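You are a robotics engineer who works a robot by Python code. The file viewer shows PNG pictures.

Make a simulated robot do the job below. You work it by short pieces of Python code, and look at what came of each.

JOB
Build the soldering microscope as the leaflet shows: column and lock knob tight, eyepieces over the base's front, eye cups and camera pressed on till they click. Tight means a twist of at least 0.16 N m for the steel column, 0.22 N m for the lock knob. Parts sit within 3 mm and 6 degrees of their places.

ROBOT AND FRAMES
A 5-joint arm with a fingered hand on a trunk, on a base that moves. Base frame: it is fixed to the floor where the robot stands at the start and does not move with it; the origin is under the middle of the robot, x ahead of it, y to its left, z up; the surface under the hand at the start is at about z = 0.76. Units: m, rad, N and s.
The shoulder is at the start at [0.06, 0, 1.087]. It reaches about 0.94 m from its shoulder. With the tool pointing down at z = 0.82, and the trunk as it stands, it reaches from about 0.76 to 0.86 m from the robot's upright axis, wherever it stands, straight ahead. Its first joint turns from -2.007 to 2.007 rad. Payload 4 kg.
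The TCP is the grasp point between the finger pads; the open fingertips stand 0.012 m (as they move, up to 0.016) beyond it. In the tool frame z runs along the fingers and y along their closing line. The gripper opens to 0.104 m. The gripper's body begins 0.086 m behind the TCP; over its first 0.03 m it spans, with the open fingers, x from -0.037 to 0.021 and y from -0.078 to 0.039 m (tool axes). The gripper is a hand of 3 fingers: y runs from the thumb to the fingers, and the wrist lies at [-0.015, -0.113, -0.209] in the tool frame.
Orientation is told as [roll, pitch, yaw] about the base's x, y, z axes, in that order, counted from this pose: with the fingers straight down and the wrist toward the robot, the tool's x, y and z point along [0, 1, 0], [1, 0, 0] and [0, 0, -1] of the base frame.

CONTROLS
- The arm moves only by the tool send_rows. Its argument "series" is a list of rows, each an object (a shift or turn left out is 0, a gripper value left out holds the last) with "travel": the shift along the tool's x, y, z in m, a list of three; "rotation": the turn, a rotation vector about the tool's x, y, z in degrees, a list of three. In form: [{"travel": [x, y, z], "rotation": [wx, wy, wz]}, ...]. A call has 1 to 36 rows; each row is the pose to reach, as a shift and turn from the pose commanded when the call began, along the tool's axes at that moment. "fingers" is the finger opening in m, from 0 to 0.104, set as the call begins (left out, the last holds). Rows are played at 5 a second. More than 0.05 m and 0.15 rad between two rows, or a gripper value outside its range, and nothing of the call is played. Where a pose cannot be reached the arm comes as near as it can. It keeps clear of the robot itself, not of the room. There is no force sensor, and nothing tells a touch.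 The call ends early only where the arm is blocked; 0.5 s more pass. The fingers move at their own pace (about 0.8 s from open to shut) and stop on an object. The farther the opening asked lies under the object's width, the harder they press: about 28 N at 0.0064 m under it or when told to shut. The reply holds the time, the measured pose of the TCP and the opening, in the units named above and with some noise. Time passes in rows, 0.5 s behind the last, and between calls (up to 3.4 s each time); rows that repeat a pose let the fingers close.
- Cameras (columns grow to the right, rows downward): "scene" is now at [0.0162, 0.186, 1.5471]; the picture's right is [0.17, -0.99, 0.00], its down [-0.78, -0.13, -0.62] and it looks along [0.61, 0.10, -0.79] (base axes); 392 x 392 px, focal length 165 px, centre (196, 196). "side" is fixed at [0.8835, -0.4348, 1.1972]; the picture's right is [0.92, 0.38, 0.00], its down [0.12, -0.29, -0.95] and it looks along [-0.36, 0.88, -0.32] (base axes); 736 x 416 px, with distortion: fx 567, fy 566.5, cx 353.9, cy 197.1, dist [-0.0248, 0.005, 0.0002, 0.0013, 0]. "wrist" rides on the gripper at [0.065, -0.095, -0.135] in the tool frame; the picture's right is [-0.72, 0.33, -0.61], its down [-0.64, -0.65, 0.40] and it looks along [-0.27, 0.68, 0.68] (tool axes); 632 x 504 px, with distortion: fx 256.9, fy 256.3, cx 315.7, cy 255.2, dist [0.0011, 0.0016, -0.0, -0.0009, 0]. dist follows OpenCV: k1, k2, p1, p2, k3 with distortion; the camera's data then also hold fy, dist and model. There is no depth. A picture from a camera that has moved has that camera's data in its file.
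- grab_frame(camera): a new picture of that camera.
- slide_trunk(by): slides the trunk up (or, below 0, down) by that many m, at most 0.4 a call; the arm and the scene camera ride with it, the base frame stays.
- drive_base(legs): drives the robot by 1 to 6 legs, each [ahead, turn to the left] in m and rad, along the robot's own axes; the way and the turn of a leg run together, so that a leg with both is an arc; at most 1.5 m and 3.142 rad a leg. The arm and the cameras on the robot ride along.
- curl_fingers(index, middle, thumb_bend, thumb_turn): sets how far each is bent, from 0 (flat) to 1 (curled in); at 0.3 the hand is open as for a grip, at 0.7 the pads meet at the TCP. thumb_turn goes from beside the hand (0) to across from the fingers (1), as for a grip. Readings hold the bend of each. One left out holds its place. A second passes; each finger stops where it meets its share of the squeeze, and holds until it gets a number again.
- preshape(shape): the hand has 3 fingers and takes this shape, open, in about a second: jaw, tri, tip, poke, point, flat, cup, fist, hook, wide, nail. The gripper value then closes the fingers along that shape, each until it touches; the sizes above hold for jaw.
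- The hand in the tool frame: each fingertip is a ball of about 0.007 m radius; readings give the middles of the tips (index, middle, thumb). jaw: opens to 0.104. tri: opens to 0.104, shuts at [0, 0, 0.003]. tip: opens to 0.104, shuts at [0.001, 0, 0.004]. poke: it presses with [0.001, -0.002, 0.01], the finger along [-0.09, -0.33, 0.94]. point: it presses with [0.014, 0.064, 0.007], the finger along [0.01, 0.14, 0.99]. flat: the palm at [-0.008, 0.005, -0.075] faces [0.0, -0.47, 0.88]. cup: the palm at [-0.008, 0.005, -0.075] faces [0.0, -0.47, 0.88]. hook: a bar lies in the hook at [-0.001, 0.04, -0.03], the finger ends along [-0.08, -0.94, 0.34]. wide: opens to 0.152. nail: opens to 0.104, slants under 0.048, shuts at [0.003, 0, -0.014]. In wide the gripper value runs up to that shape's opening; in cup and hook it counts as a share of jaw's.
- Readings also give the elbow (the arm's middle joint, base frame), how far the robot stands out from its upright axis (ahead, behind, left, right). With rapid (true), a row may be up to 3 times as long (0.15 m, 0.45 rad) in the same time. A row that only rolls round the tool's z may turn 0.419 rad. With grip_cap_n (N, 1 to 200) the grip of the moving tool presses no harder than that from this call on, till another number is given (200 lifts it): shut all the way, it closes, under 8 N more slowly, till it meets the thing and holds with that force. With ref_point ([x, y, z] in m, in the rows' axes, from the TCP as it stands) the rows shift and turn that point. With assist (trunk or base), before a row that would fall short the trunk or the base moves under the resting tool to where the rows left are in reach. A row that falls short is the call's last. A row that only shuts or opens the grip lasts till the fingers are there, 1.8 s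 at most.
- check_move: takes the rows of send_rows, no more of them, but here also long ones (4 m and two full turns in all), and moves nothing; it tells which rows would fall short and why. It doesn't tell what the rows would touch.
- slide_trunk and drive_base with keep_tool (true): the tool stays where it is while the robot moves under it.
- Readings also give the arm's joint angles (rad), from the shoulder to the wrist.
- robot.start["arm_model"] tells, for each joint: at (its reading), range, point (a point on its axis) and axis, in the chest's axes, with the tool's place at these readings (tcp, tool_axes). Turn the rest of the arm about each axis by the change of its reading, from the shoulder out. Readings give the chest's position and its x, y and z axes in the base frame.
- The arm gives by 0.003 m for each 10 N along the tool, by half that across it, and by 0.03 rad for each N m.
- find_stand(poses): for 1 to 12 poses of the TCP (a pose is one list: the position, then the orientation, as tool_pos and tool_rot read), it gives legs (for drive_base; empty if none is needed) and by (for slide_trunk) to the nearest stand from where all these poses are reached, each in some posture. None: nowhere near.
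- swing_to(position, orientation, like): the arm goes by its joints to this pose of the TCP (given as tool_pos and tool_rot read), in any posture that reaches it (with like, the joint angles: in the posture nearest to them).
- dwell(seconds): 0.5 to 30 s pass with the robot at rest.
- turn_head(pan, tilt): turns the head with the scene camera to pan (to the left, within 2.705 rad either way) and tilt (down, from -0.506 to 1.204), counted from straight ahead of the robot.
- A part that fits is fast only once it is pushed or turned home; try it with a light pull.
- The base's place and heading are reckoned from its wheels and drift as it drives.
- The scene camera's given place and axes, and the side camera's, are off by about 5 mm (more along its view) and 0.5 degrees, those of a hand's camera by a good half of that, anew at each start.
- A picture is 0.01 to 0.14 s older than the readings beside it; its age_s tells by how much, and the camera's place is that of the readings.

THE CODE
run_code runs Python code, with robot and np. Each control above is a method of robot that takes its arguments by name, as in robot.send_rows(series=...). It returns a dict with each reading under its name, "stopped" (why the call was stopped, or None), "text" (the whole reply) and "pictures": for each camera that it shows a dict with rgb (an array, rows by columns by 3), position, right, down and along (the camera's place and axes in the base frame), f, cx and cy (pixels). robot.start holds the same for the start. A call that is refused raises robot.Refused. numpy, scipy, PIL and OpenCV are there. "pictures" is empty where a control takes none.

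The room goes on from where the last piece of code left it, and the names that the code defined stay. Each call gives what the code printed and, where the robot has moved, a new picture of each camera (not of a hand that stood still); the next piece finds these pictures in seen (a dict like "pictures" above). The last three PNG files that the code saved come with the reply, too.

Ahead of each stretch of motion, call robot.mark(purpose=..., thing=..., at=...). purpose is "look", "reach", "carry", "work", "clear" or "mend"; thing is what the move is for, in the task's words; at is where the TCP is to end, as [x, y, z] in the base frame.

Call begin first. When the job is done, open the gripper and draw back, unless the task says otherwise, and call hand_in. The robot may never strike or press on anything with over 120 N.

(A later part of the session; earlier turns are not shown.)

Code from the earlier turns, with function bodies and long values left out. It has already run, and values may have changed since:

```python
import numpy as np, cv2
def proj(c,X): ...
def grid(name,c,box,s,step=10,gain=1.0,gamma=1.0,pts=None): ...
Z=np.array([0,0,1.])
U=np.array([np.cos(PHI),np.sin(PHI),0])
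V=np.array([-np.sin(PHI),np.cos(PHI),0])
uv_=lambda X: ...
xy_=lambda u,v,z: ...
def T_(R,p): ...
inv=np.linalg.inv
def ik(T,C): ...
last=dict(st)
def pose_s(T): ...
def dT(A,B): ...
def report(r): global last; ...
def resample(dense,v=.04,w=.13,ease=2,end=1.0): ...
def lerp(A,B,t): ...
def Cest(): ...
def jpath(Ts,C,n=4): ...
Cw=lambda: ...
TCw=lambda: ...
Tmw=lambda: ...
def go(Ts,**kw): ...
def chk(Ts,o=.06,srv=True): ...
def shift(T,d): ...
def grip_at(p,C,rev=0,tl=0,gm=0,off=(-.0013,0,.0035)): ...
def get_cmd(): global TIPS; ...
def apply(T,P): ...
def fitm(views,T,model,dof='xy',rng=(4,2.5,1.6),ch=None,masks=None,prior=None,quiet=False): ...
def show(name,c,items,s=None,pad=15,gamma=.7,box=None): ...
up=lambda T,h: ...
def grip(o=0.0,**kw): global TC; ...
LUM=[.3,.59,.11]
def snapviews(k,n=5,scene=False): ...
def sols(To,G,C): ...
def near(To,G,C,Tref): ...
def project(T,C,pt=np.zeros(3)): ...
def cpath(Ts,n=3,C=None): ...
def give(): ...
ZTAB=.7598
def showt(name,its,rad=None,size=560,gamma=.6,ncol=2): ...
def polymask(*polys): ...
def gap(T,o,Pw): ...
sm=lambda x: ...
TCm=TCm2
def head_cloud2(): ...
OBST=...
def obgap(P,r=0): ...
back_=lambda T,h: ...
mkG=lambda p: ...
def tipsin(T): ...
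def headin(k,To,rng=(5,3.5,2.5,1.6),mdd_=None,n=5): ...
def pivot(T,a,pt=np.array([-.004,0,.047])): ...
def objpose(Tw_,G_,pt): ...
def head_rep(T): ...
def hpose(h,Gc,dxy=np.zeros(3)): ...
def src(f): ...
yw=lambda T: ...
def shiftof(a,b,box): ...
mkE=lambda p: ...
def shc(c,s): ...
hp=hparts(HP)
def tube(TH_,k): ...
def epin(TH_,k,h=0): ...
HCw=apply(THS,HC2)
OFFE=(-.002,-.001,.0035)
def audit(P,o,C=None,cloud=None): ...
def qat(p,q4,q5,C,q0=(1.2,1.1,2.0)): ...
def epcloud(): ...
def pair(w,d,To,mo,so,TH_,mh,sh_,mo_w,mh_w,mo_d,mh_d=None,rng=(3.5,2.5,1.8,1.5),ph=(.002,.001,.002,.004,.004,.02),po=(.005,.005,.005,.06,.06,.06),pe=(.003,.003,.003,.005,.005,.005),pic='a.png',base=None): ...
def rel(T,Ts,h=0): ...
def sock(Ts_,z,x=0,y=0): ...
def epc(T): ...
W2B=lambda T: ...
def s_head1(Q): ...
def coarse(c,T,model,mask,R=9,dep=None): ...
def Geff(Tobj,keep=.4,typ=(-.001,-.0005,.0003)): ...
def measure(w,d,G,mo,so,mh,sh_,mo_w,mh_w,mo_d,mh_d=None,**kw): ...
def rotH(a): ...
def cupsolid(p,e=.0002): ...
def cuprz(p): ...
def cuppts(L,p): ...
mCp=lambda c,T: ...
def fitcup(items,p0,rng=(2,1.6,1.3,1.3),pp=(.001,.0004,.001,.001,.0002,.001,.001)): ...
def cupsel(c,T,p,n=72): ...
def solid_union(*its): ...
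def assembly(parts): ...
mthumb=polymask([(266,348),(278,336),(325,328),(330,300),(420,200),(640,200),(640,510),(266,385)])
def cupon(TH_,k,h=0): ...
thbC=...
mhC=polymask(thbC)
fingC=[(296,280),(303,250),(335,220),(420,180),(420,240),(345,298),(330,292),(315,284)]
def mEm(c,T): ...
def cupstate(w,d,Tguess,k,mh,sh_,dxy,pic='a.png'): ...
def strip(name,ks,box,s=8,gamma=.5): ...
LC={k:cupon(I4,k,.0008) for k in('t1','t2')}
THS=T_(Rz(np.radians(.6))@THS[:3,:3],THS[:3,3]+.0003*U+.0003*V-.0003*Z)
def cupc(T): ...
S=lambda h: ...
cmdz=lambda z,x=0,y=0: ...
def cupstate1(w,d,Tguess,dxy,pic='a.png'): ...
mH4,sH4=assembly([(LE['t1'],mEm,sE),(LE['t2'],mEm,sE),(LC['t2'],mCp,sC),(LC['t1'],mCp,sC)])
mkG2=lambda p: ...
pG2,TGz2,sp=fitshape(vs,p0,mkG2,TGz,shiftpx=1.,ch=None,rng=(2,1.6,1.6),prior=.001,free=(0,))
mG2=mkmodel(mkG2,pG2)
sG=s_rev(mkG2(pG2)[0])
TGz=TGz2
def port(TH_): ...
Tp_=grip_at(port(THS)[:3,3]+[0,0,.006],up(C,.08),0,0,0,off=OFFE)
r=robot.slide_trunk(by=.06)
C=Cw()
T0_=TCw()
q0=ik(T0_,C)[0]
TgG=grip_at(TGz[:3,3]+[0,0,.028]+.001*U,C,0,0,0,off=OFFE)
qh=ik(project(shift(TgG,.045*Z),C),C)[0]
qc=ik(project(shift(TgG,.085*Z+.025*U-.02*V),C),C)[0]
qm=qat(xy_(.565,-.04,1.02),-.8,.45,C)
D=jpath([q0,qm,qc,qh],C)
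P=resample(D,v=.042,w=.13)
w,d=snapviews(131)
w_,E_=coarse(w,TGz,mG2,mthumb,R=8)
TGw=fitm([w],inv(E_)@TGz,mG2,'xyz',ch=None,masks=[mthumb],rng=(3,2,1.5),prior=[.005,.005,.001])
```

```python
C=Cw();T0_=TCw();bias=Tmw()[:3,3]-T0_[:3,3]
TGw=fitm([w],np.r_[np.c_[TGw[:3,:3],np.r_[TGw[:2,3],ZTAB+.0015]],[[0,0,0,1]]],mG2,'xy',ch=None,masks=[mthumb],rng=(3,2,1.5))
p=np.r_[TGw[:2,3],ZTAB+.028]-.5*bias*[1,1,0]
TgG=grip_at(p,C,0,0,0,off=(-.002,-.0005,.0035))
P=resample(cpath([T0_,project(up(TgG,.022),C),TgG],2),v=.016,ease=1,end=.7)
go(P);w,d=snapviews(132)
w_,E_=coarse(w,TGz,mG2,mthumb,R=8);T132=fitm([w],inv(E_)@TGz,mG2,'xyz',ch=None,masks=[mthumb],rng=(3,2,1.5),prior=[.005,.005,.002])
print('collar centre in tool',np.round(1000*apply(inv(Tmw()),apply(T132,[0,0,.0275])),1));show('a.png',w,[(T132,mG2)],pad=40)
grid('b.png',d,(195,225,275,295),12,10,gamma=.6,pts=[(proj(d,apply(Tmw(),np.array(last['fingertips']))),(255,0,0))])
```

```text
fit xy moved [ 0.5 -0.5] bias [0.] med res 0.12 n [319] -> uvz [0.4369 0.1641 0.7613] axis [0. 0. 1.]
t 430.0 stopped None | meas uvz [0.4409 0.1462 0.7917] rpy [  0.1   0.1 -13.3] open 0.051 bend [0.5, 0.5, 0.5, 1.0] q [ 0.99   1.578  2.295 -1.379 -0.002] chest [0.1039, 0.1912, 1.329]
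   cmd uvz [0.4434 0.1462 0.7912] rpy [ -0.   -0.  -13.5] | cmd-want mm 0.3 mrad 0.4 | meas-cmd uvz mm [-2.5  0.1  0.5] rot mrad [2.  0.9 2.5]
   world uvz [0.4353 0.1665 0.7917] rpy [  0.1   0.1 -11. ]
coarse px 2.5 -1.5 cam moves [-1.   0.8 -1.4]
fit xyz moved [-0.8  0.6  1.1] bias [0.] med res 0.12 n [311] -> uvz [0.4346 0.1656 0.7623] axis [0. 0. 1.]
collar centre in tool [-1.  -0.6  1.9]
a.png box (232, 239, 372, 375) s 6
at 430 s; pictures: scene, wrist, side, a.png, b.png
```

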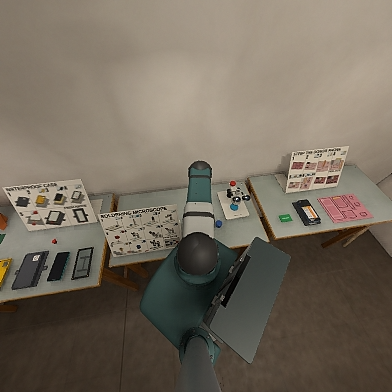

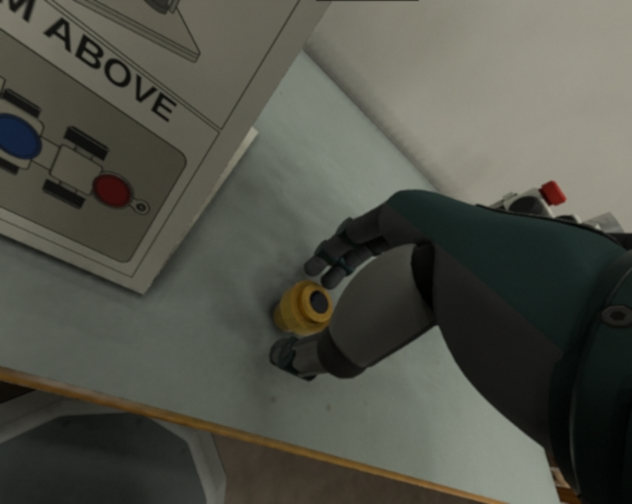

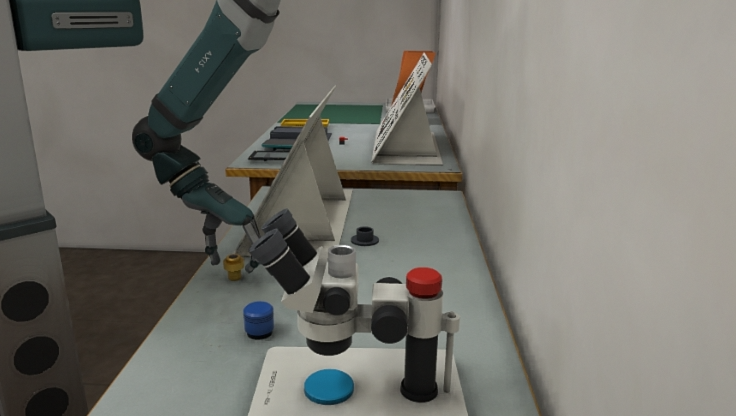

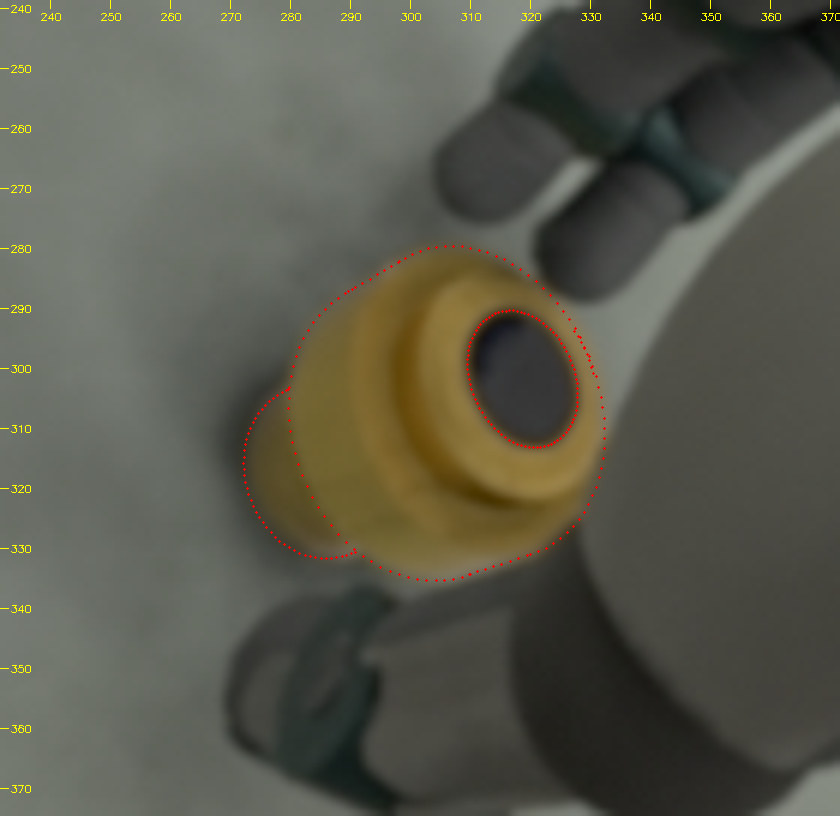

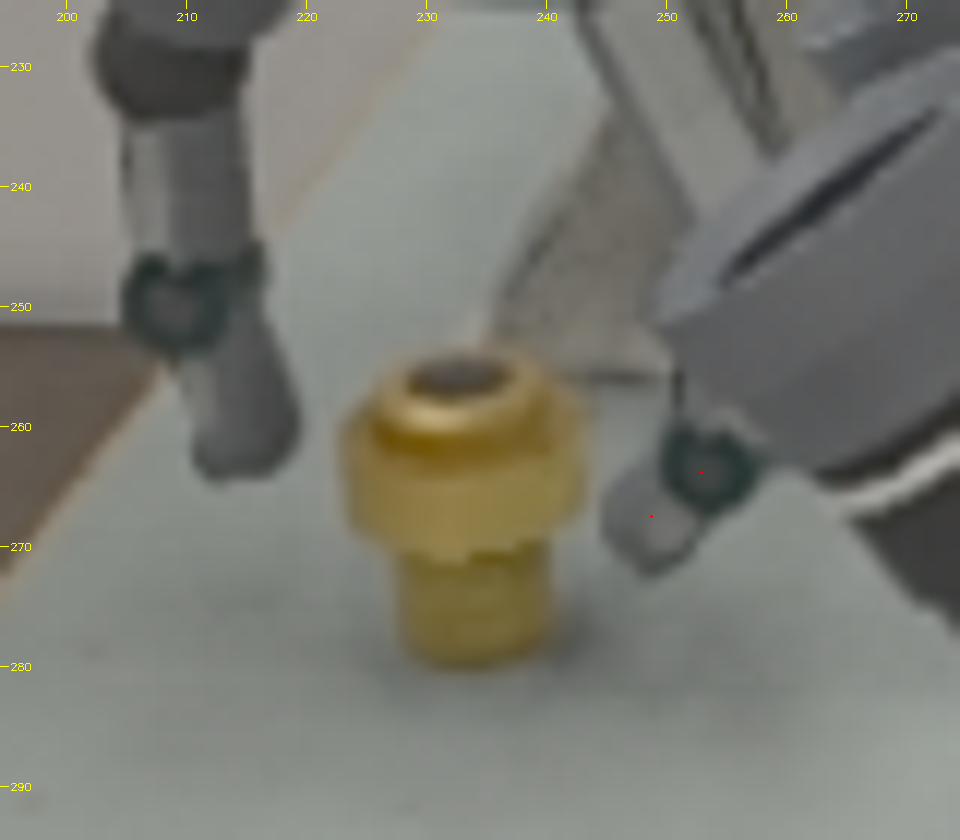

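```python
Gpre=inv(Tmw())@shift(T132,[0,0,-.001])
grip(0.0,grip_cap_n=14)
def goldin(TH_,h=0): return port(TH_)@T_(np.eye(3),[0,0,-pG2[1]+h])
Tg=TCw();P=[Tg]*2+[project(up(Tg,h),C) for h in (.004,.012,.025)]
robot.mark(purpose='carry',thing='camera adapter',at=W2B(goldin(THS,.03)))
go(P);print(last['fingertips']);w,d=snapviews(133)
Tg133=fitm([w],Tmw()@Gpre,mG2,'xyzab',ch=None,prior=[.002,.002,.002,.05,.05],masks=[mhC])
Td=fitm([d],Tg133,mG2,'xzb',ch=None,masks=[polymask([(200,225),(225,225),(225,256),(200,256)],[(237,240),(270,225),(270,262),(237,262)])])
G5=inv(Tmw())@Tg133;print('in tool',np.round(1000*apply(G5,[0,0,.0275]),1),np.round(G5[:3,2],3));showt('a.png',[(w,[(Tg133,mG2)]),(d,[(Td,mG2)])])
OBST.pop('gold')
HELD=(apply(G5,np.array([[0,0,.008],[0,0,.028]])),np.array([.0135,.019]))
C=Cw();T0_=TCw();q0=ik(T0_,C)[0]
S=lambda h:sols(goldin(THS,h),G5,C)[0]
qe=S(.0215+.009)[1];qd=S(.085)[1];print(np.round(qe,2),np.round(qd,2))
qa=ik(project(shift(T0_,.06*Z+.02*U-.015*V),C),C)[0];qb=qat(xy_(.62,-.0,1.01),-.45,0,C)
D=jpath([q0,qa,qb,qd,qe],C);P=resample(D,v=.04,w=.12,end=.7);audit(P,.035);chk(P,.035)
```

```text
t 431.3 stopped None | meas uvz [0.4408 0.1463 0.7917] rpy [  0.1   0.1 -13.3] open 0.0281 bend [0.62, 0.61, 0.56, 1.0] q [ 0.99   1.58   2.295 -1.379 -0.002] chest [0.1039, 0.1912, 1.3289]
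   tips [[0.0057, 0.0178, 0.0037], [-0.0108, 0.0193, 0.0039], [-0.0004, -0.0259, 0.0033]]
t 432.8 stopped None | meas uvz [0.4431 0.1461 0.8156] rpy [ -0.   -0.1 -13.4] open 0.0233 bend [0.62, 0.6, 0.58, 1.0] q [ 0.99   1.51   2.367 -1.381 -0.002] chest [0.1039, 0.1912, 1.3289]
   cmd uvz [0.4434 0.1462 0.8162] rpy [ -0.   -0.  -13.5] | cmd-want mm 0.1 mrad 0.5 | meas-cmd uvz mm [-0.3 -0.1 -0.6] rot mrad [-0.2 -0.7  1.5]
   world uvz [0.4375 0.1664 0.8156] rpy [ -0.   -0.1 -11.1]
[[0.0057, 0.0171, 0.0048], [-0.0108, 0.0193, 0.0039], [0.0001, -0.0232, 0.0033]]
fit xyzab moved [ -2.8  -2.    1.  -16.9  -5. ] bias [0.] med res 0.10 n [272] -> uvz [0.434  0.1635 0.7862] axis [-0.007  0.019  1.   ]
fit xzb moved [-1.3 -2.7  7. ] bias [0.] med res 0.28 n [319] -> uvz [0.4327 0.1635 0.7834] axis [0.    0.019 1.   ]
in tool [-3.1 -3.2  2. ] [ 0.017 -0.009 -1.   ]
[ 1.46  0.89  1.86 -0.25  0.03] [ 1.46  0.75  1.91 -0.16  0.03]
u v z | leaflet wall mic parts table
[[ 443  163  828   73  274  247  130   33]
 [ 453  157  852   79  277  234  129   57]
 [ 481  139  874   96  287  206  118   79]
 [ 510  119  890   99  299  177  105   95]
 [ 538   97  908   90  286  151  101  113]
 [ 564   73  927   90  260  128  109  133]
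 [ 586   49  949  104  238  108  126  154]
 [ 605   22  971  131  220   92  149  177]
 [ 621   -7  993  165  204   75  175  199]
 [ 634  -39 1013  201  192   60  201  218]
 [ 644  -75 1026  238  183   50  224  231]
 [ 651 -113 1033  274  177   47  245  238]
 [ 653 -139 1021  291  175   36  248  226]
 [ 653 -139 1001  283  175   17  232  206]
 [ 653 -139  990  278  176    8  225  196]]
rows 15 leaflet 0.073 wall 0.175 oop 0.0001 limit 0.11 q4min 1.86
every row is in reach
at 433 s; pictures: scene, wrist, side, a.png
```

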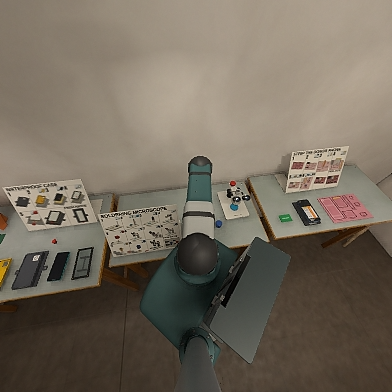

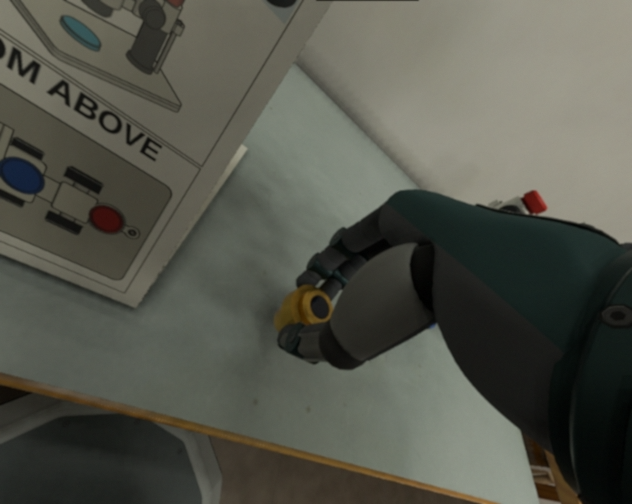

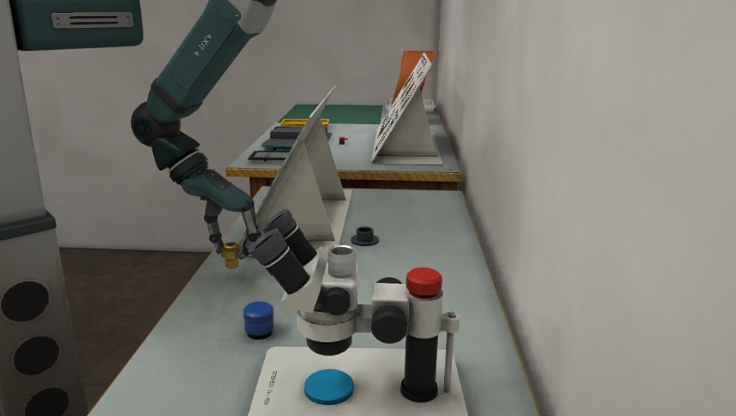

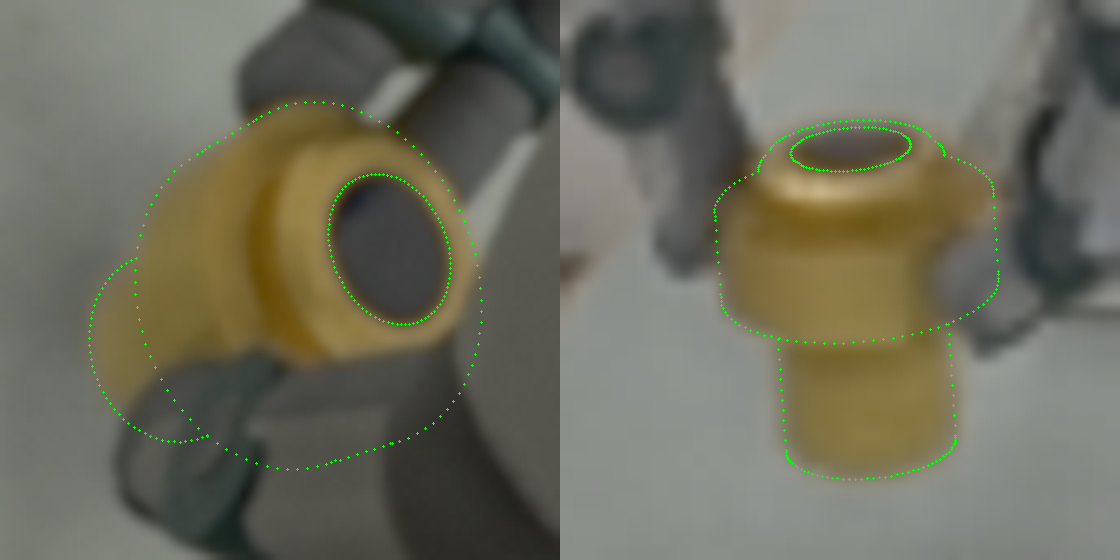

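```python
tp=apply(Tmw(),np.array(last['fingertips']));print(np.round(1000*apply(inv(Td),tp),1).tolist());print(np.round(1000*apply(inv(Tg133),tp),1).tolist())
circ=lambda T,r,z:apply(T,np.array([[r*np.cos(a),r*np.sin(a),z] for a in np.linspace(0,6.28,50)]))
grid('a.png',d,(200,220,265,280),15,5,gamma=.6,pts=[(proj(d,circ(Td,pG2[2],pG2[3])),(0,255,0)),(proj(d,tp),(255,0,0))])
grid('b.png',w,(260,270,350,360),10,10,gamma=.5,pts=[(proj(w,circ(Tg133,pG2[2],pG2[3])),(0,255,0)),(proj(w,tp),(255,0,0))])
TC=get_cmd();print(np.round(TIPS,4))
```

```text
[[22.7, 4.8, 27.5], [21.7, -11.9, 28.1], [-17.9, 6.9, 29.0]]
[[21.5, 4.8, 24.6], [20.6, -11.8, 25.2], [-19.1, 7.0, 26.4]]
[[ 0.0061  0.0171  0.005 ]
 [-0.0109  0.0189  0.0039]
 [-0.0002 -0.0239  0.003 ]]
at 433 s; pictures: scene, wrist, side, a.png, b.png
```

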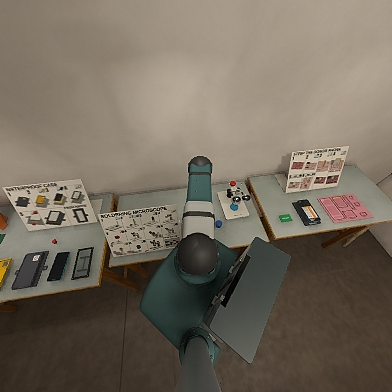

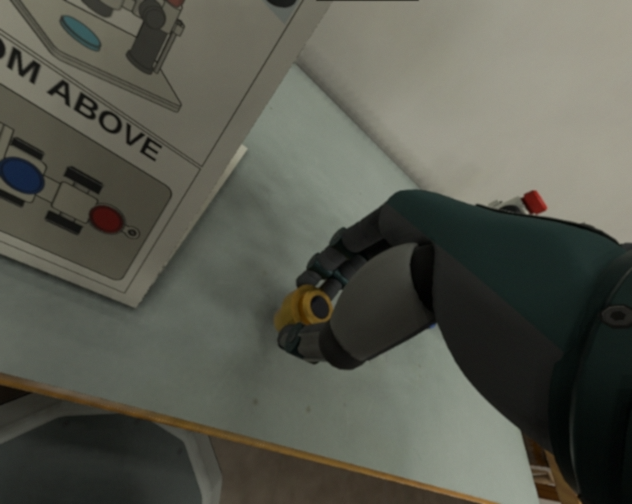

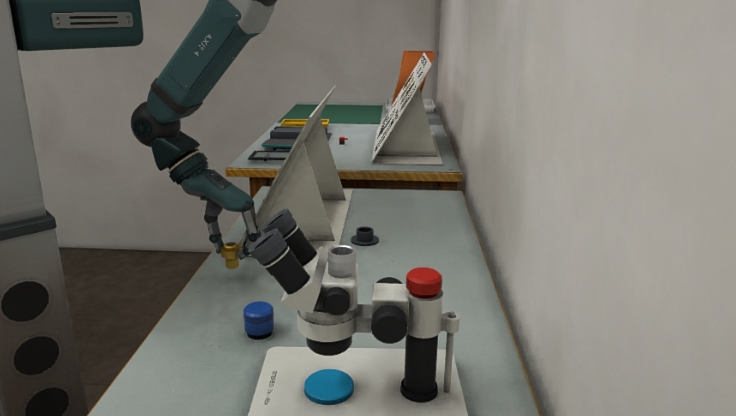

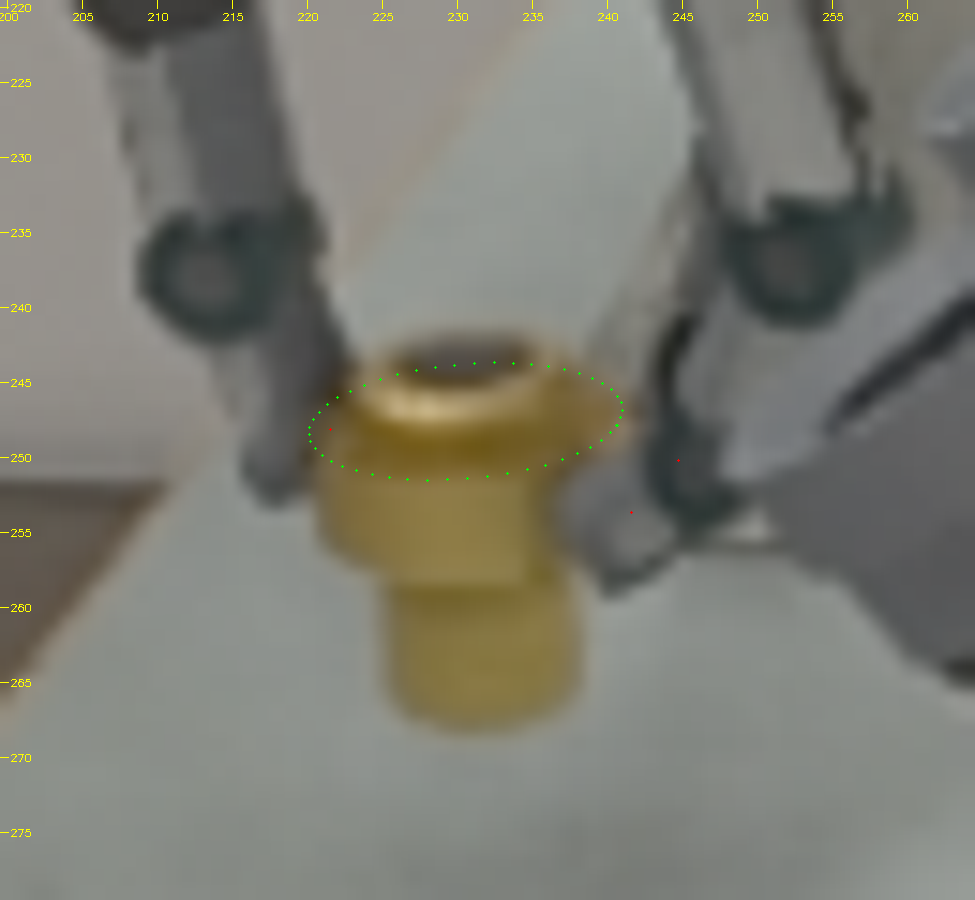

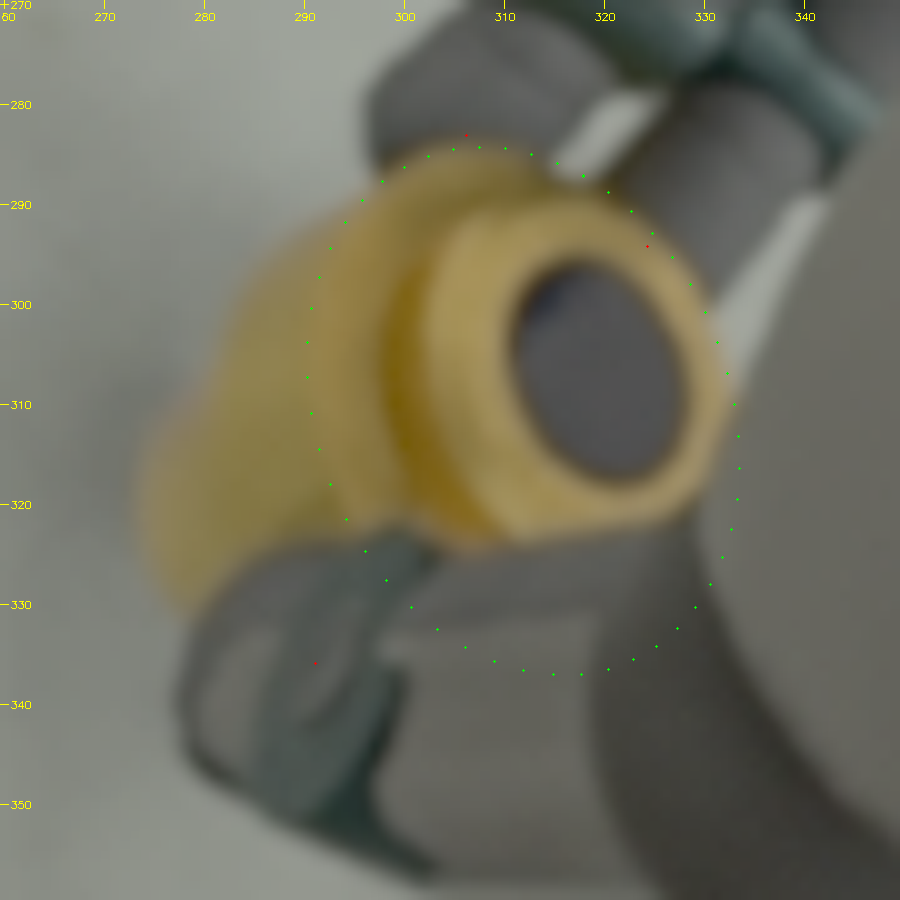

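```python
G5=shift(G5,[0,.001,.001]);qe=S(.0215+.010)[1];qd=S(.085)[1]
D=jpath([q0,qa,qb,qd,qe],C);P=resample(D,v=.038,w=.12,end=.7)
go(P);print(last['fingertips']);w,d=snapviews(134)
Tw_=fitm([w],Tmw()@G5,mG2,'xyzab',ch=None,prior=[.002,.002,.002,.05,.05],masks=[mhC]);Gx=inv(Tmw())@Tw_;print('in tool',np.round(1000*apply(Gx,[0,0,.0275]),1),np.round(Gx[:3,2],3))
show('a.png',w,[(Tw_,mG2),(THS,mH4)],box=(180,250,400,480),s=4)
show('b.png',d,[(Tw_,mG2),(THS,mH4)],box=(270,160,400,290),s=7)
```

```text
t 436.4 stopped None | meas uvz [ 0.6435 -0.1675  0.9917] rpy [  0.9   0.6 -41.6] open 0.0234 bend [0.63, 0.61, 0.58, 1.0] q [ 1.459  0.883  1.866 -0.244  0.024] chest [0.104, 0.1909, 1.329]
   cmd uvz [ 0.6453 -0.1669  0.9925] rpy [  1.    0.5 -41.8] | cmd-want mm 0.3 mrad 0.3 | meas-cmd uvz mm [-1.8 -0.6 -0.7] rot mrad [-0.5  2.1  3.8]
   world uvz [ 0.6505 -0.1388  0.9917] rpy [  0.9   0.6 -39.2]
[[0.0063, 0.0152, 0.0043], [-0.0123, 0.0191, 0.0039], [0.0001, -0.0232, 0.0033]]
fit xyzab moved [-0.9  0.1  0.6 -2.1 -7.3] bias [0.] med res 0.07 n [263] -> uvz [ 0.646  -0.1397  0.9618] axis [-0.005  0.003  1.   ]
in tool [-3.6 -3.1  2.4] [ 0.014 -0.016 -1.   ]
a.png box (180, 250, 400, 480) s 4
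b.png box (270, 160, 400, 290) s 7
at 436 s; pictures: scene, wrist, side, a.png, b.png
```

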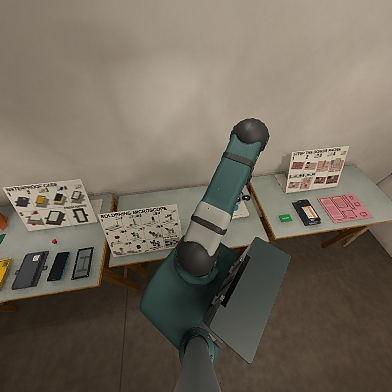

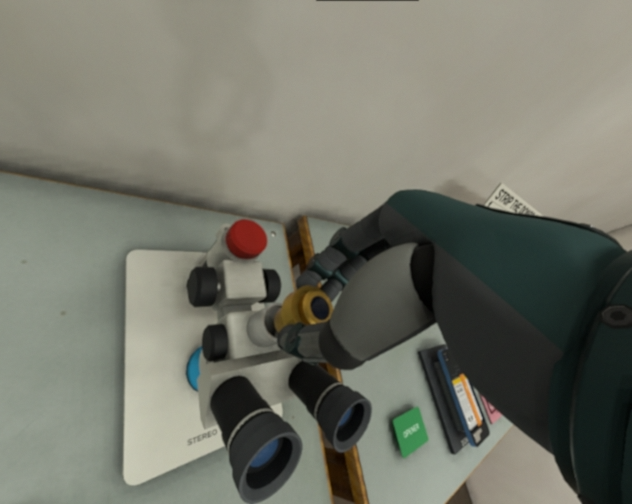

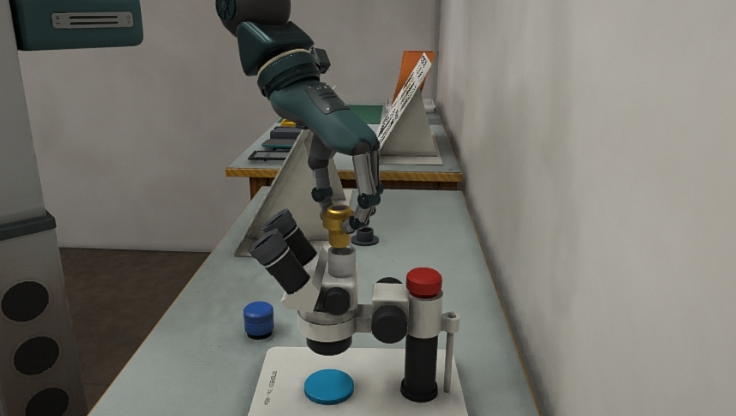

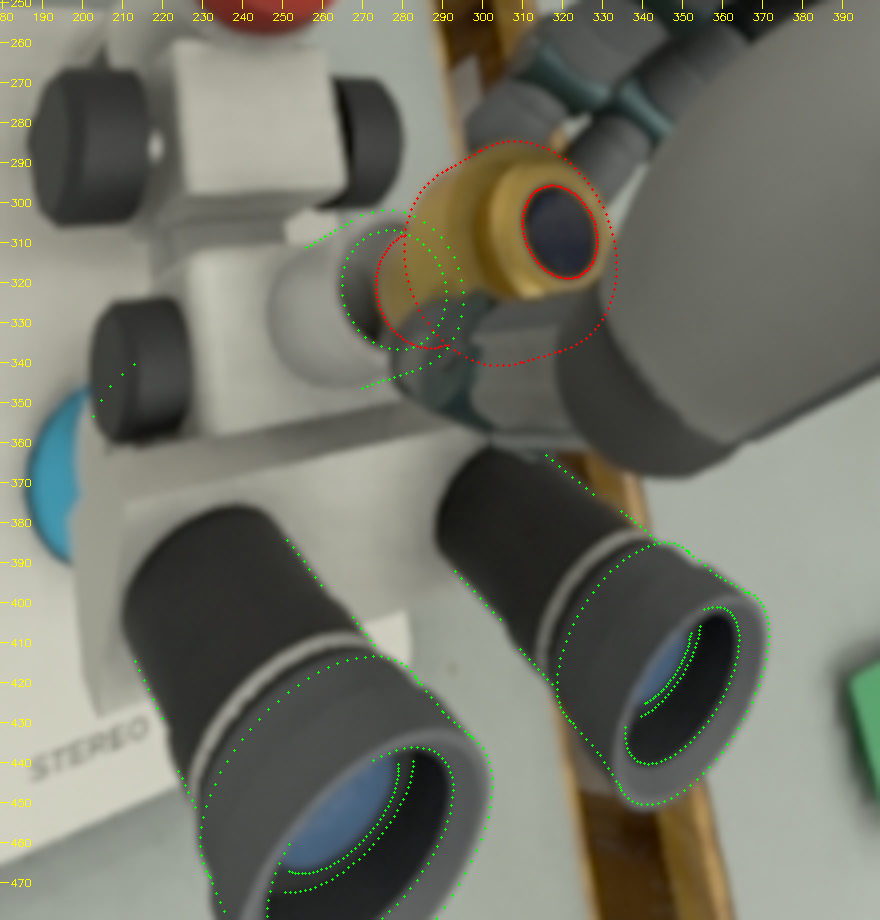

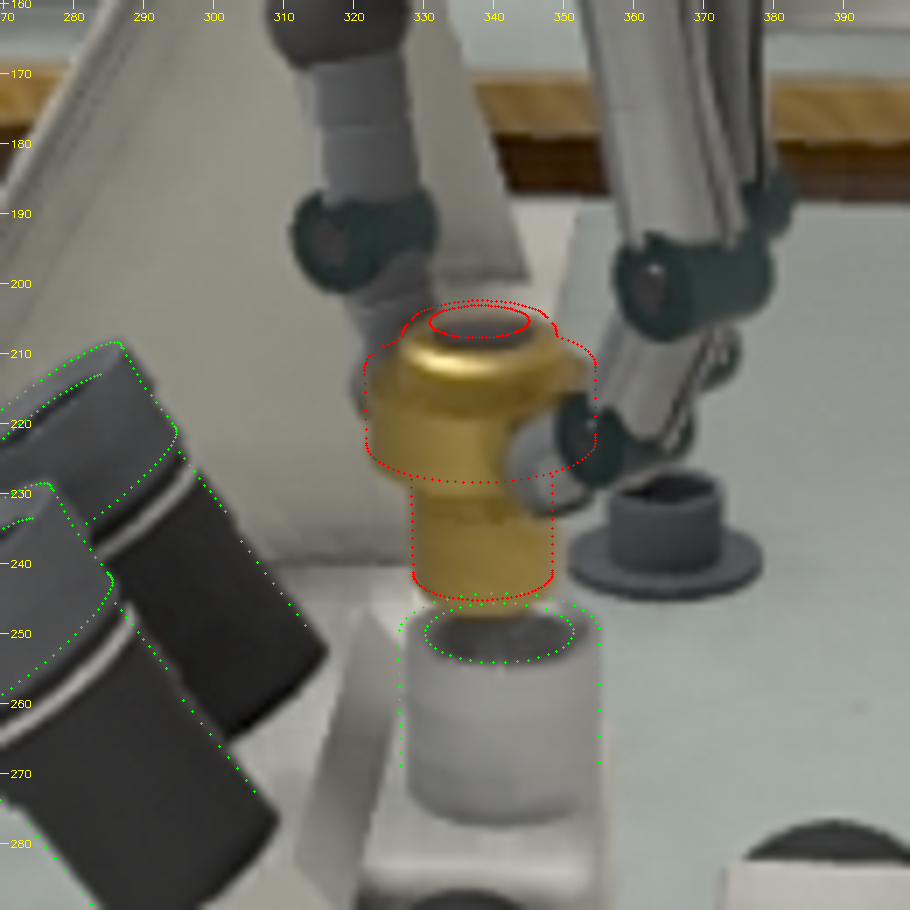

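```python
LUM0=LUM
def pairc(*a,**k):
    global LUM
    LUM=None
    try: return pair(*a,**k)
    finally: LUM=LUM0
mhG=polymask(thbC);mhHG=polymask(fingC,thbC)
def mdG(dxy): return polymask(np.array([(340,221),(347,214),(356,208),(372,208),(372,234),(345,236),(340,230)])+dxy,np.array([(310,185),(334,185),(334,206),(326,212),(324,222),(310,222)])+dxy)
def mdHG(dxy): return polymask(np.array([(340,221),(347,214),(356,208),(372,208),(372,234),(345,236),(340,230)])+dxy)
Tg134,H134,E134=pairc(w,d,shift(Tw_,[0,0,-.0015]),mG2,sG,THS,mH4,sH4,mhG,mhHG,mdG([0,0]),None,rng=(3.5,2.5,1.8,1.5),po=(.003,.003,.003,.03,.03,.03),ph=(.001,.001,.001,.003,.003,.01));rel(Tg134,port(H134));
Gx2=inv(E134@Tmw())@Tg134;print('in tool',np.round(1000*apply(Gx2,[0,0,.0275]),1),np.round(Gx2[:3,2],3))
```

```text
pair: cam [ 0.4 -0.2  0.1  2.7  0.2  5. ] obj [ 0.9 -1.4 -0.1 12.4 -4.   0.1] head [ 0.5  0.2 -0.   3.3  3.6 -3.3] bias [0.15 0.01] res [(259, 0.09), (262, 0.14), (515, 0.2), (385, 0.17)]
barrel vs ring [  0.6   2.2 -44.3] axis [ 0.004 -0.003  1.   ] yaw 180.9
   in socket frame mm [2.2 1.6 8.5] tilt [0.013 0.006]
in tool [-4.4 -1.9  4.1] [ 0.004 -0.013 -1.   ]
at 436 s; pictures: a.png
```

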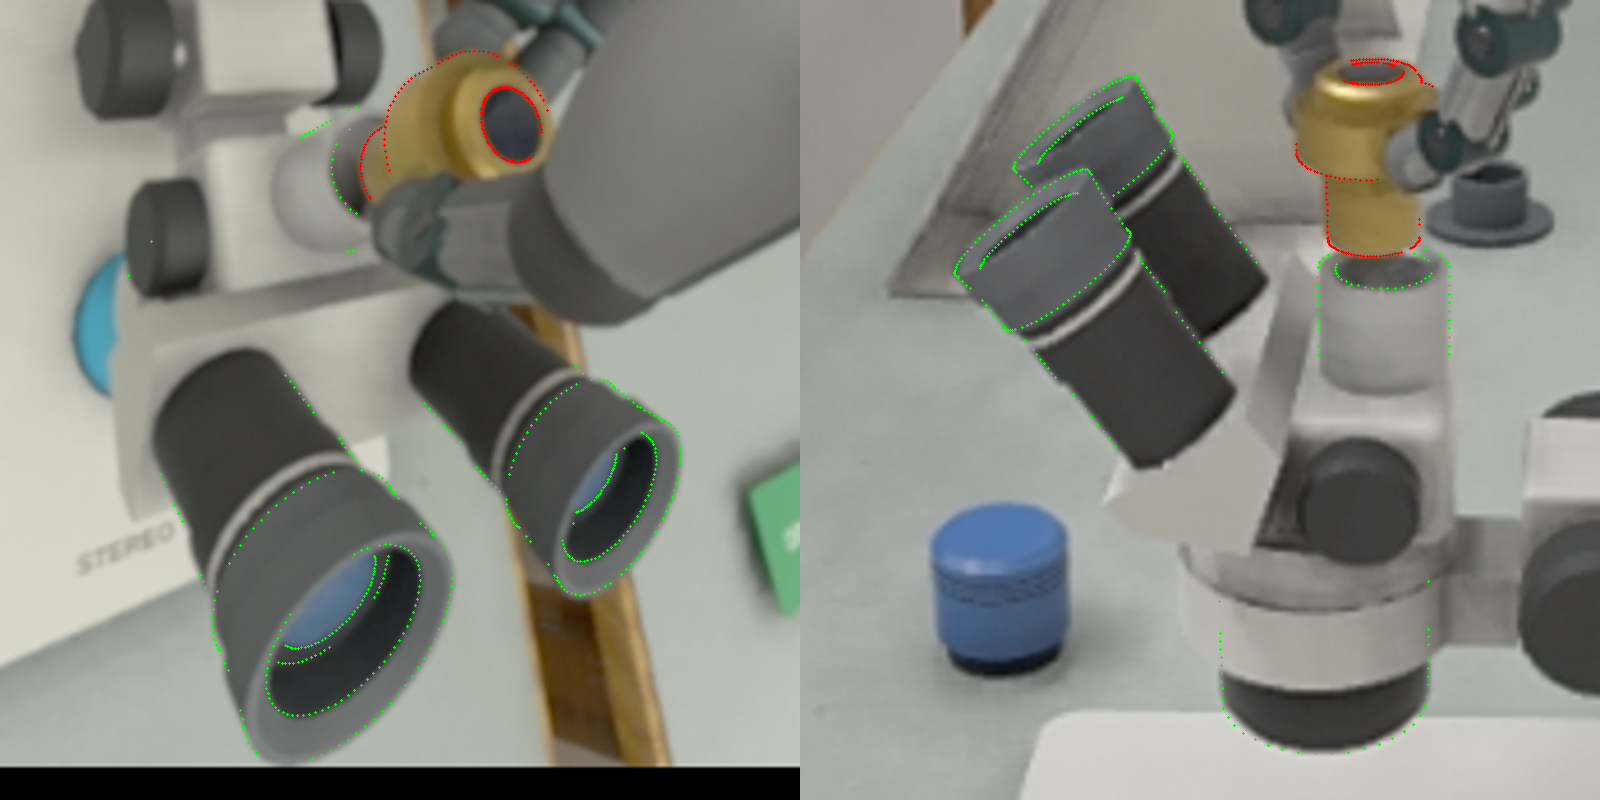

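```python
T0_=TCw();Gc=Geff(Tg134,keep=.85);Ts_=port(H134);G5=Gx2.copy()
Tn=near(sock(Ts_,.003),Gc,C,T0_);print(np.round(1000*uv_(Tn[:3,3]-T0_[:3,3]),1),dT(Tn,T0_))
go([project(lerp(T0_,Tn,t),C) for t in (.55,1)]);print(last['fingertips'])
w,d=snapviews(135)
Tg135,H135,E135=pairc(w,d,Tmw()@G5,mG2,sG,H134,mH4,sH4,mhG,mhHG,mdG([2,4]),None,rng=(3.5,2.5,1.8,1.5),po=(.003,.003,.003,.03,.03,.03),ph=(.0007,.0005,.0007,.002,.002,.005));rel(Tg135,port(H135));
Gx2=inv(E135@Tmw())@Tg135;print('in tool',np.round(1000*apply(Gx2,[0,0,.0275]),1),np.round(Gx2[:3,2],3))
```

```text
[ 2.3  2.  -5.7] (np.float64(0.0064680811649200165), 0.028266827021273196)
t 437.2 stopped None | meas uvz [ 0.6467 -0.1675  0.9863] rpy [  0.4   0.7 -40.5] open 0.0234 bend [0.63, 0.61, 0.58, 1.0] q [ 1.454  0.899  1.855 -0.248  0.007] chest [0.1039, 0.191, 1.3289]
   cmd uvz [ 0.6476 -0.165   0.9867] rpy [  0.2   0.8 -40.4] | cmd-want mm 0.1 mrad 0.3 | meas-cmd uvz mm [-0.9 -2.4 -0.4] rot mrad [ 0.1 -3.9 -2.4]
   world uvz [ 0.6537 -0.1387  0.9863] rpy [  0.4   0.7 -38.2]
[[0.0063, 0.0152, 0.0043], [-0.0123, 0.0191, 0.0039], [0.0001, -0.0232, 0.0033]]
pair: cam [-0.9  1.1 -0.4  4.4  2.   5.3] obj [-1.   1.4 -0.1 10.8  3.8 -0.9] head [-0.  -0.1  0.1  1.6  1.  -0.2] bias [0.14 0.14] res [(252, 0.12), (295, 0.16), (476, 0.18), (374, 0.18)]
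barrel vs ring [  0.6   2.1 -44.2] axis [ 0.005 -0.005  1.   ] yaw 180.9
   in socket frame mm [ 0.7 -0.2  2.7] tilt [0.004 0.007]
in tool [-4.2 -2.1  4. ] [ 0.    -0.008 -1.   ]
at 437 s; pictures: scene, wrist, side, a.png
```

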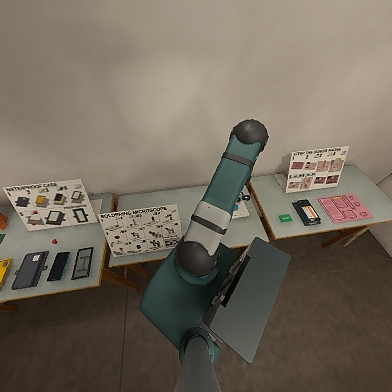

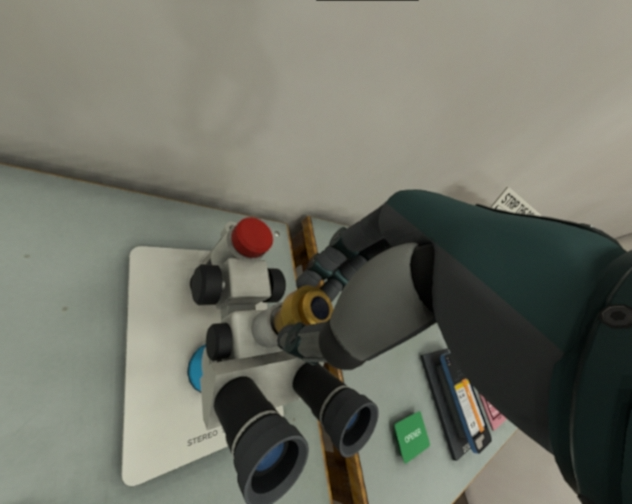

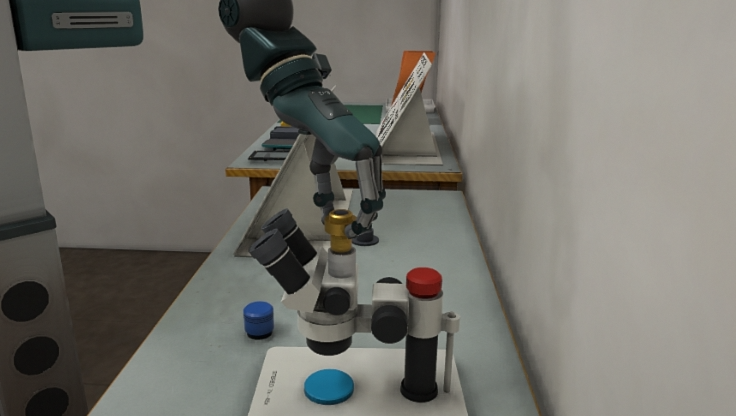

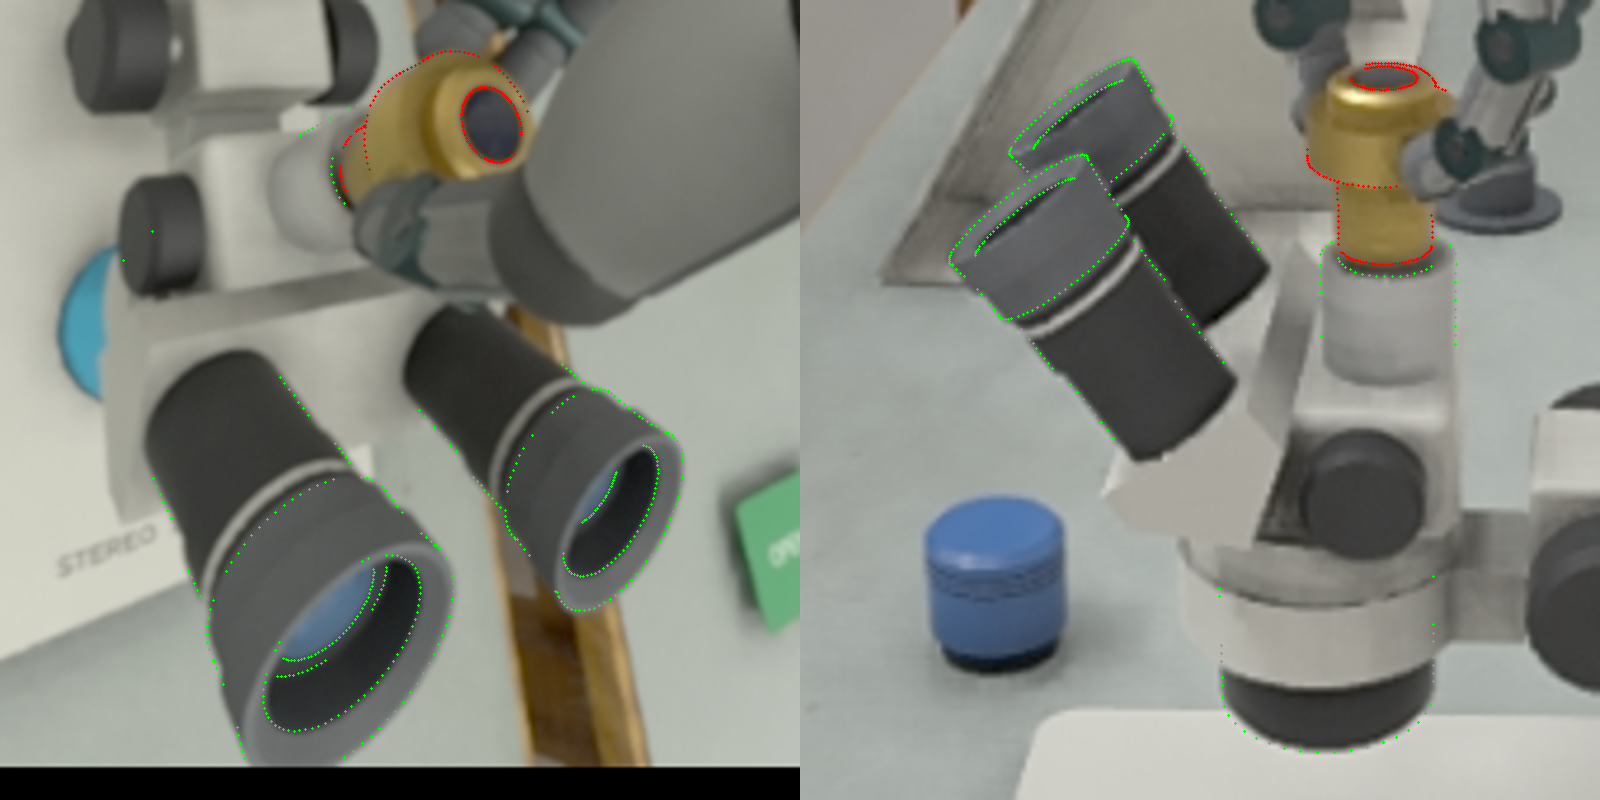

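```python
T0_=TCw();Gc=inv(T0_)@Tg135;Ts_=port(H135)
cmdz=lambda z,x=0,y=0:near(sock(Ts_,z,x,y),Gc,C,T0_)
go([cmdz(z,.0001,0) for z in (.0015,-.001,-.004)]);give();w,d=snapviews(136)
Tg136,H136,E136=pairc(w,d,sock(Ts_,-.004),mG2,sG,H134,mH4,sH4,mhG,mhHG,mdG([2.5,10]),None,rng=(3.5,2.5,1.8,1.5),po=(.003,.003,.003,.03,.03,.03),ph=(.0007,.0005,.0007,.002,.002,.005));rel(Tg136,port(H136));
```

```text
t 438.2 stopped None | meas uvz [ 0.6477 -0.1666  0.9802] rpy [ -0.2   0.8 -39.7] open 0.0234 bend [0.63, 0.61, 0.58, 1.0] q [ 1.452  0.916  1.847 -0.253 -0.005] chest [0.1041, 0.1911, 1.3289]
   cmd uvz [ 0.6483 -0.1648  0.9799] rpy [ -0.2   0.7 -39.7] | cmd-want mm 0.1 mrad 0.1 | meas-cmd uvz mm [-0.6 -1.8  0.3] rot mrad [ 1.6  0.5 -0.2]
   world uvz [ 0.6547 -0.1378  0.9802] rpy [ -0.2   0.8 -37.4]
   give: joints mrad [ 1.  1. -1.  1.  1.] rot [ 1.6  0.5 -0.2] tips [[0.0063, 0.0152, 0.0043], [-0.0123, 0.0191, 0.0039], [0.0001, -0.0232, 0.0033]]
pair: cam [-1.2  1.  -1.2  3.2  1.3  6.2] obj [-0.3  1.2  0.  12.7  9.7 -0.3] head [-0.1 -0.  -0.   1.6  0.3 -1.8] bias [0.25 0.03] res [(228, 0.09), (248, 0.27), (429, 0.2), (367, 0.17)]
barrel vs ring [  0.5   2.2 -44.3] axis [ 0.004 -0.005  1.   ] yaw 180.8
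   in socket frame mm [ 0.2 -1.3 -3.9] tilt [-0.01   0.013]
at 438 s; pictures: scene, wrist, side, a.png
```

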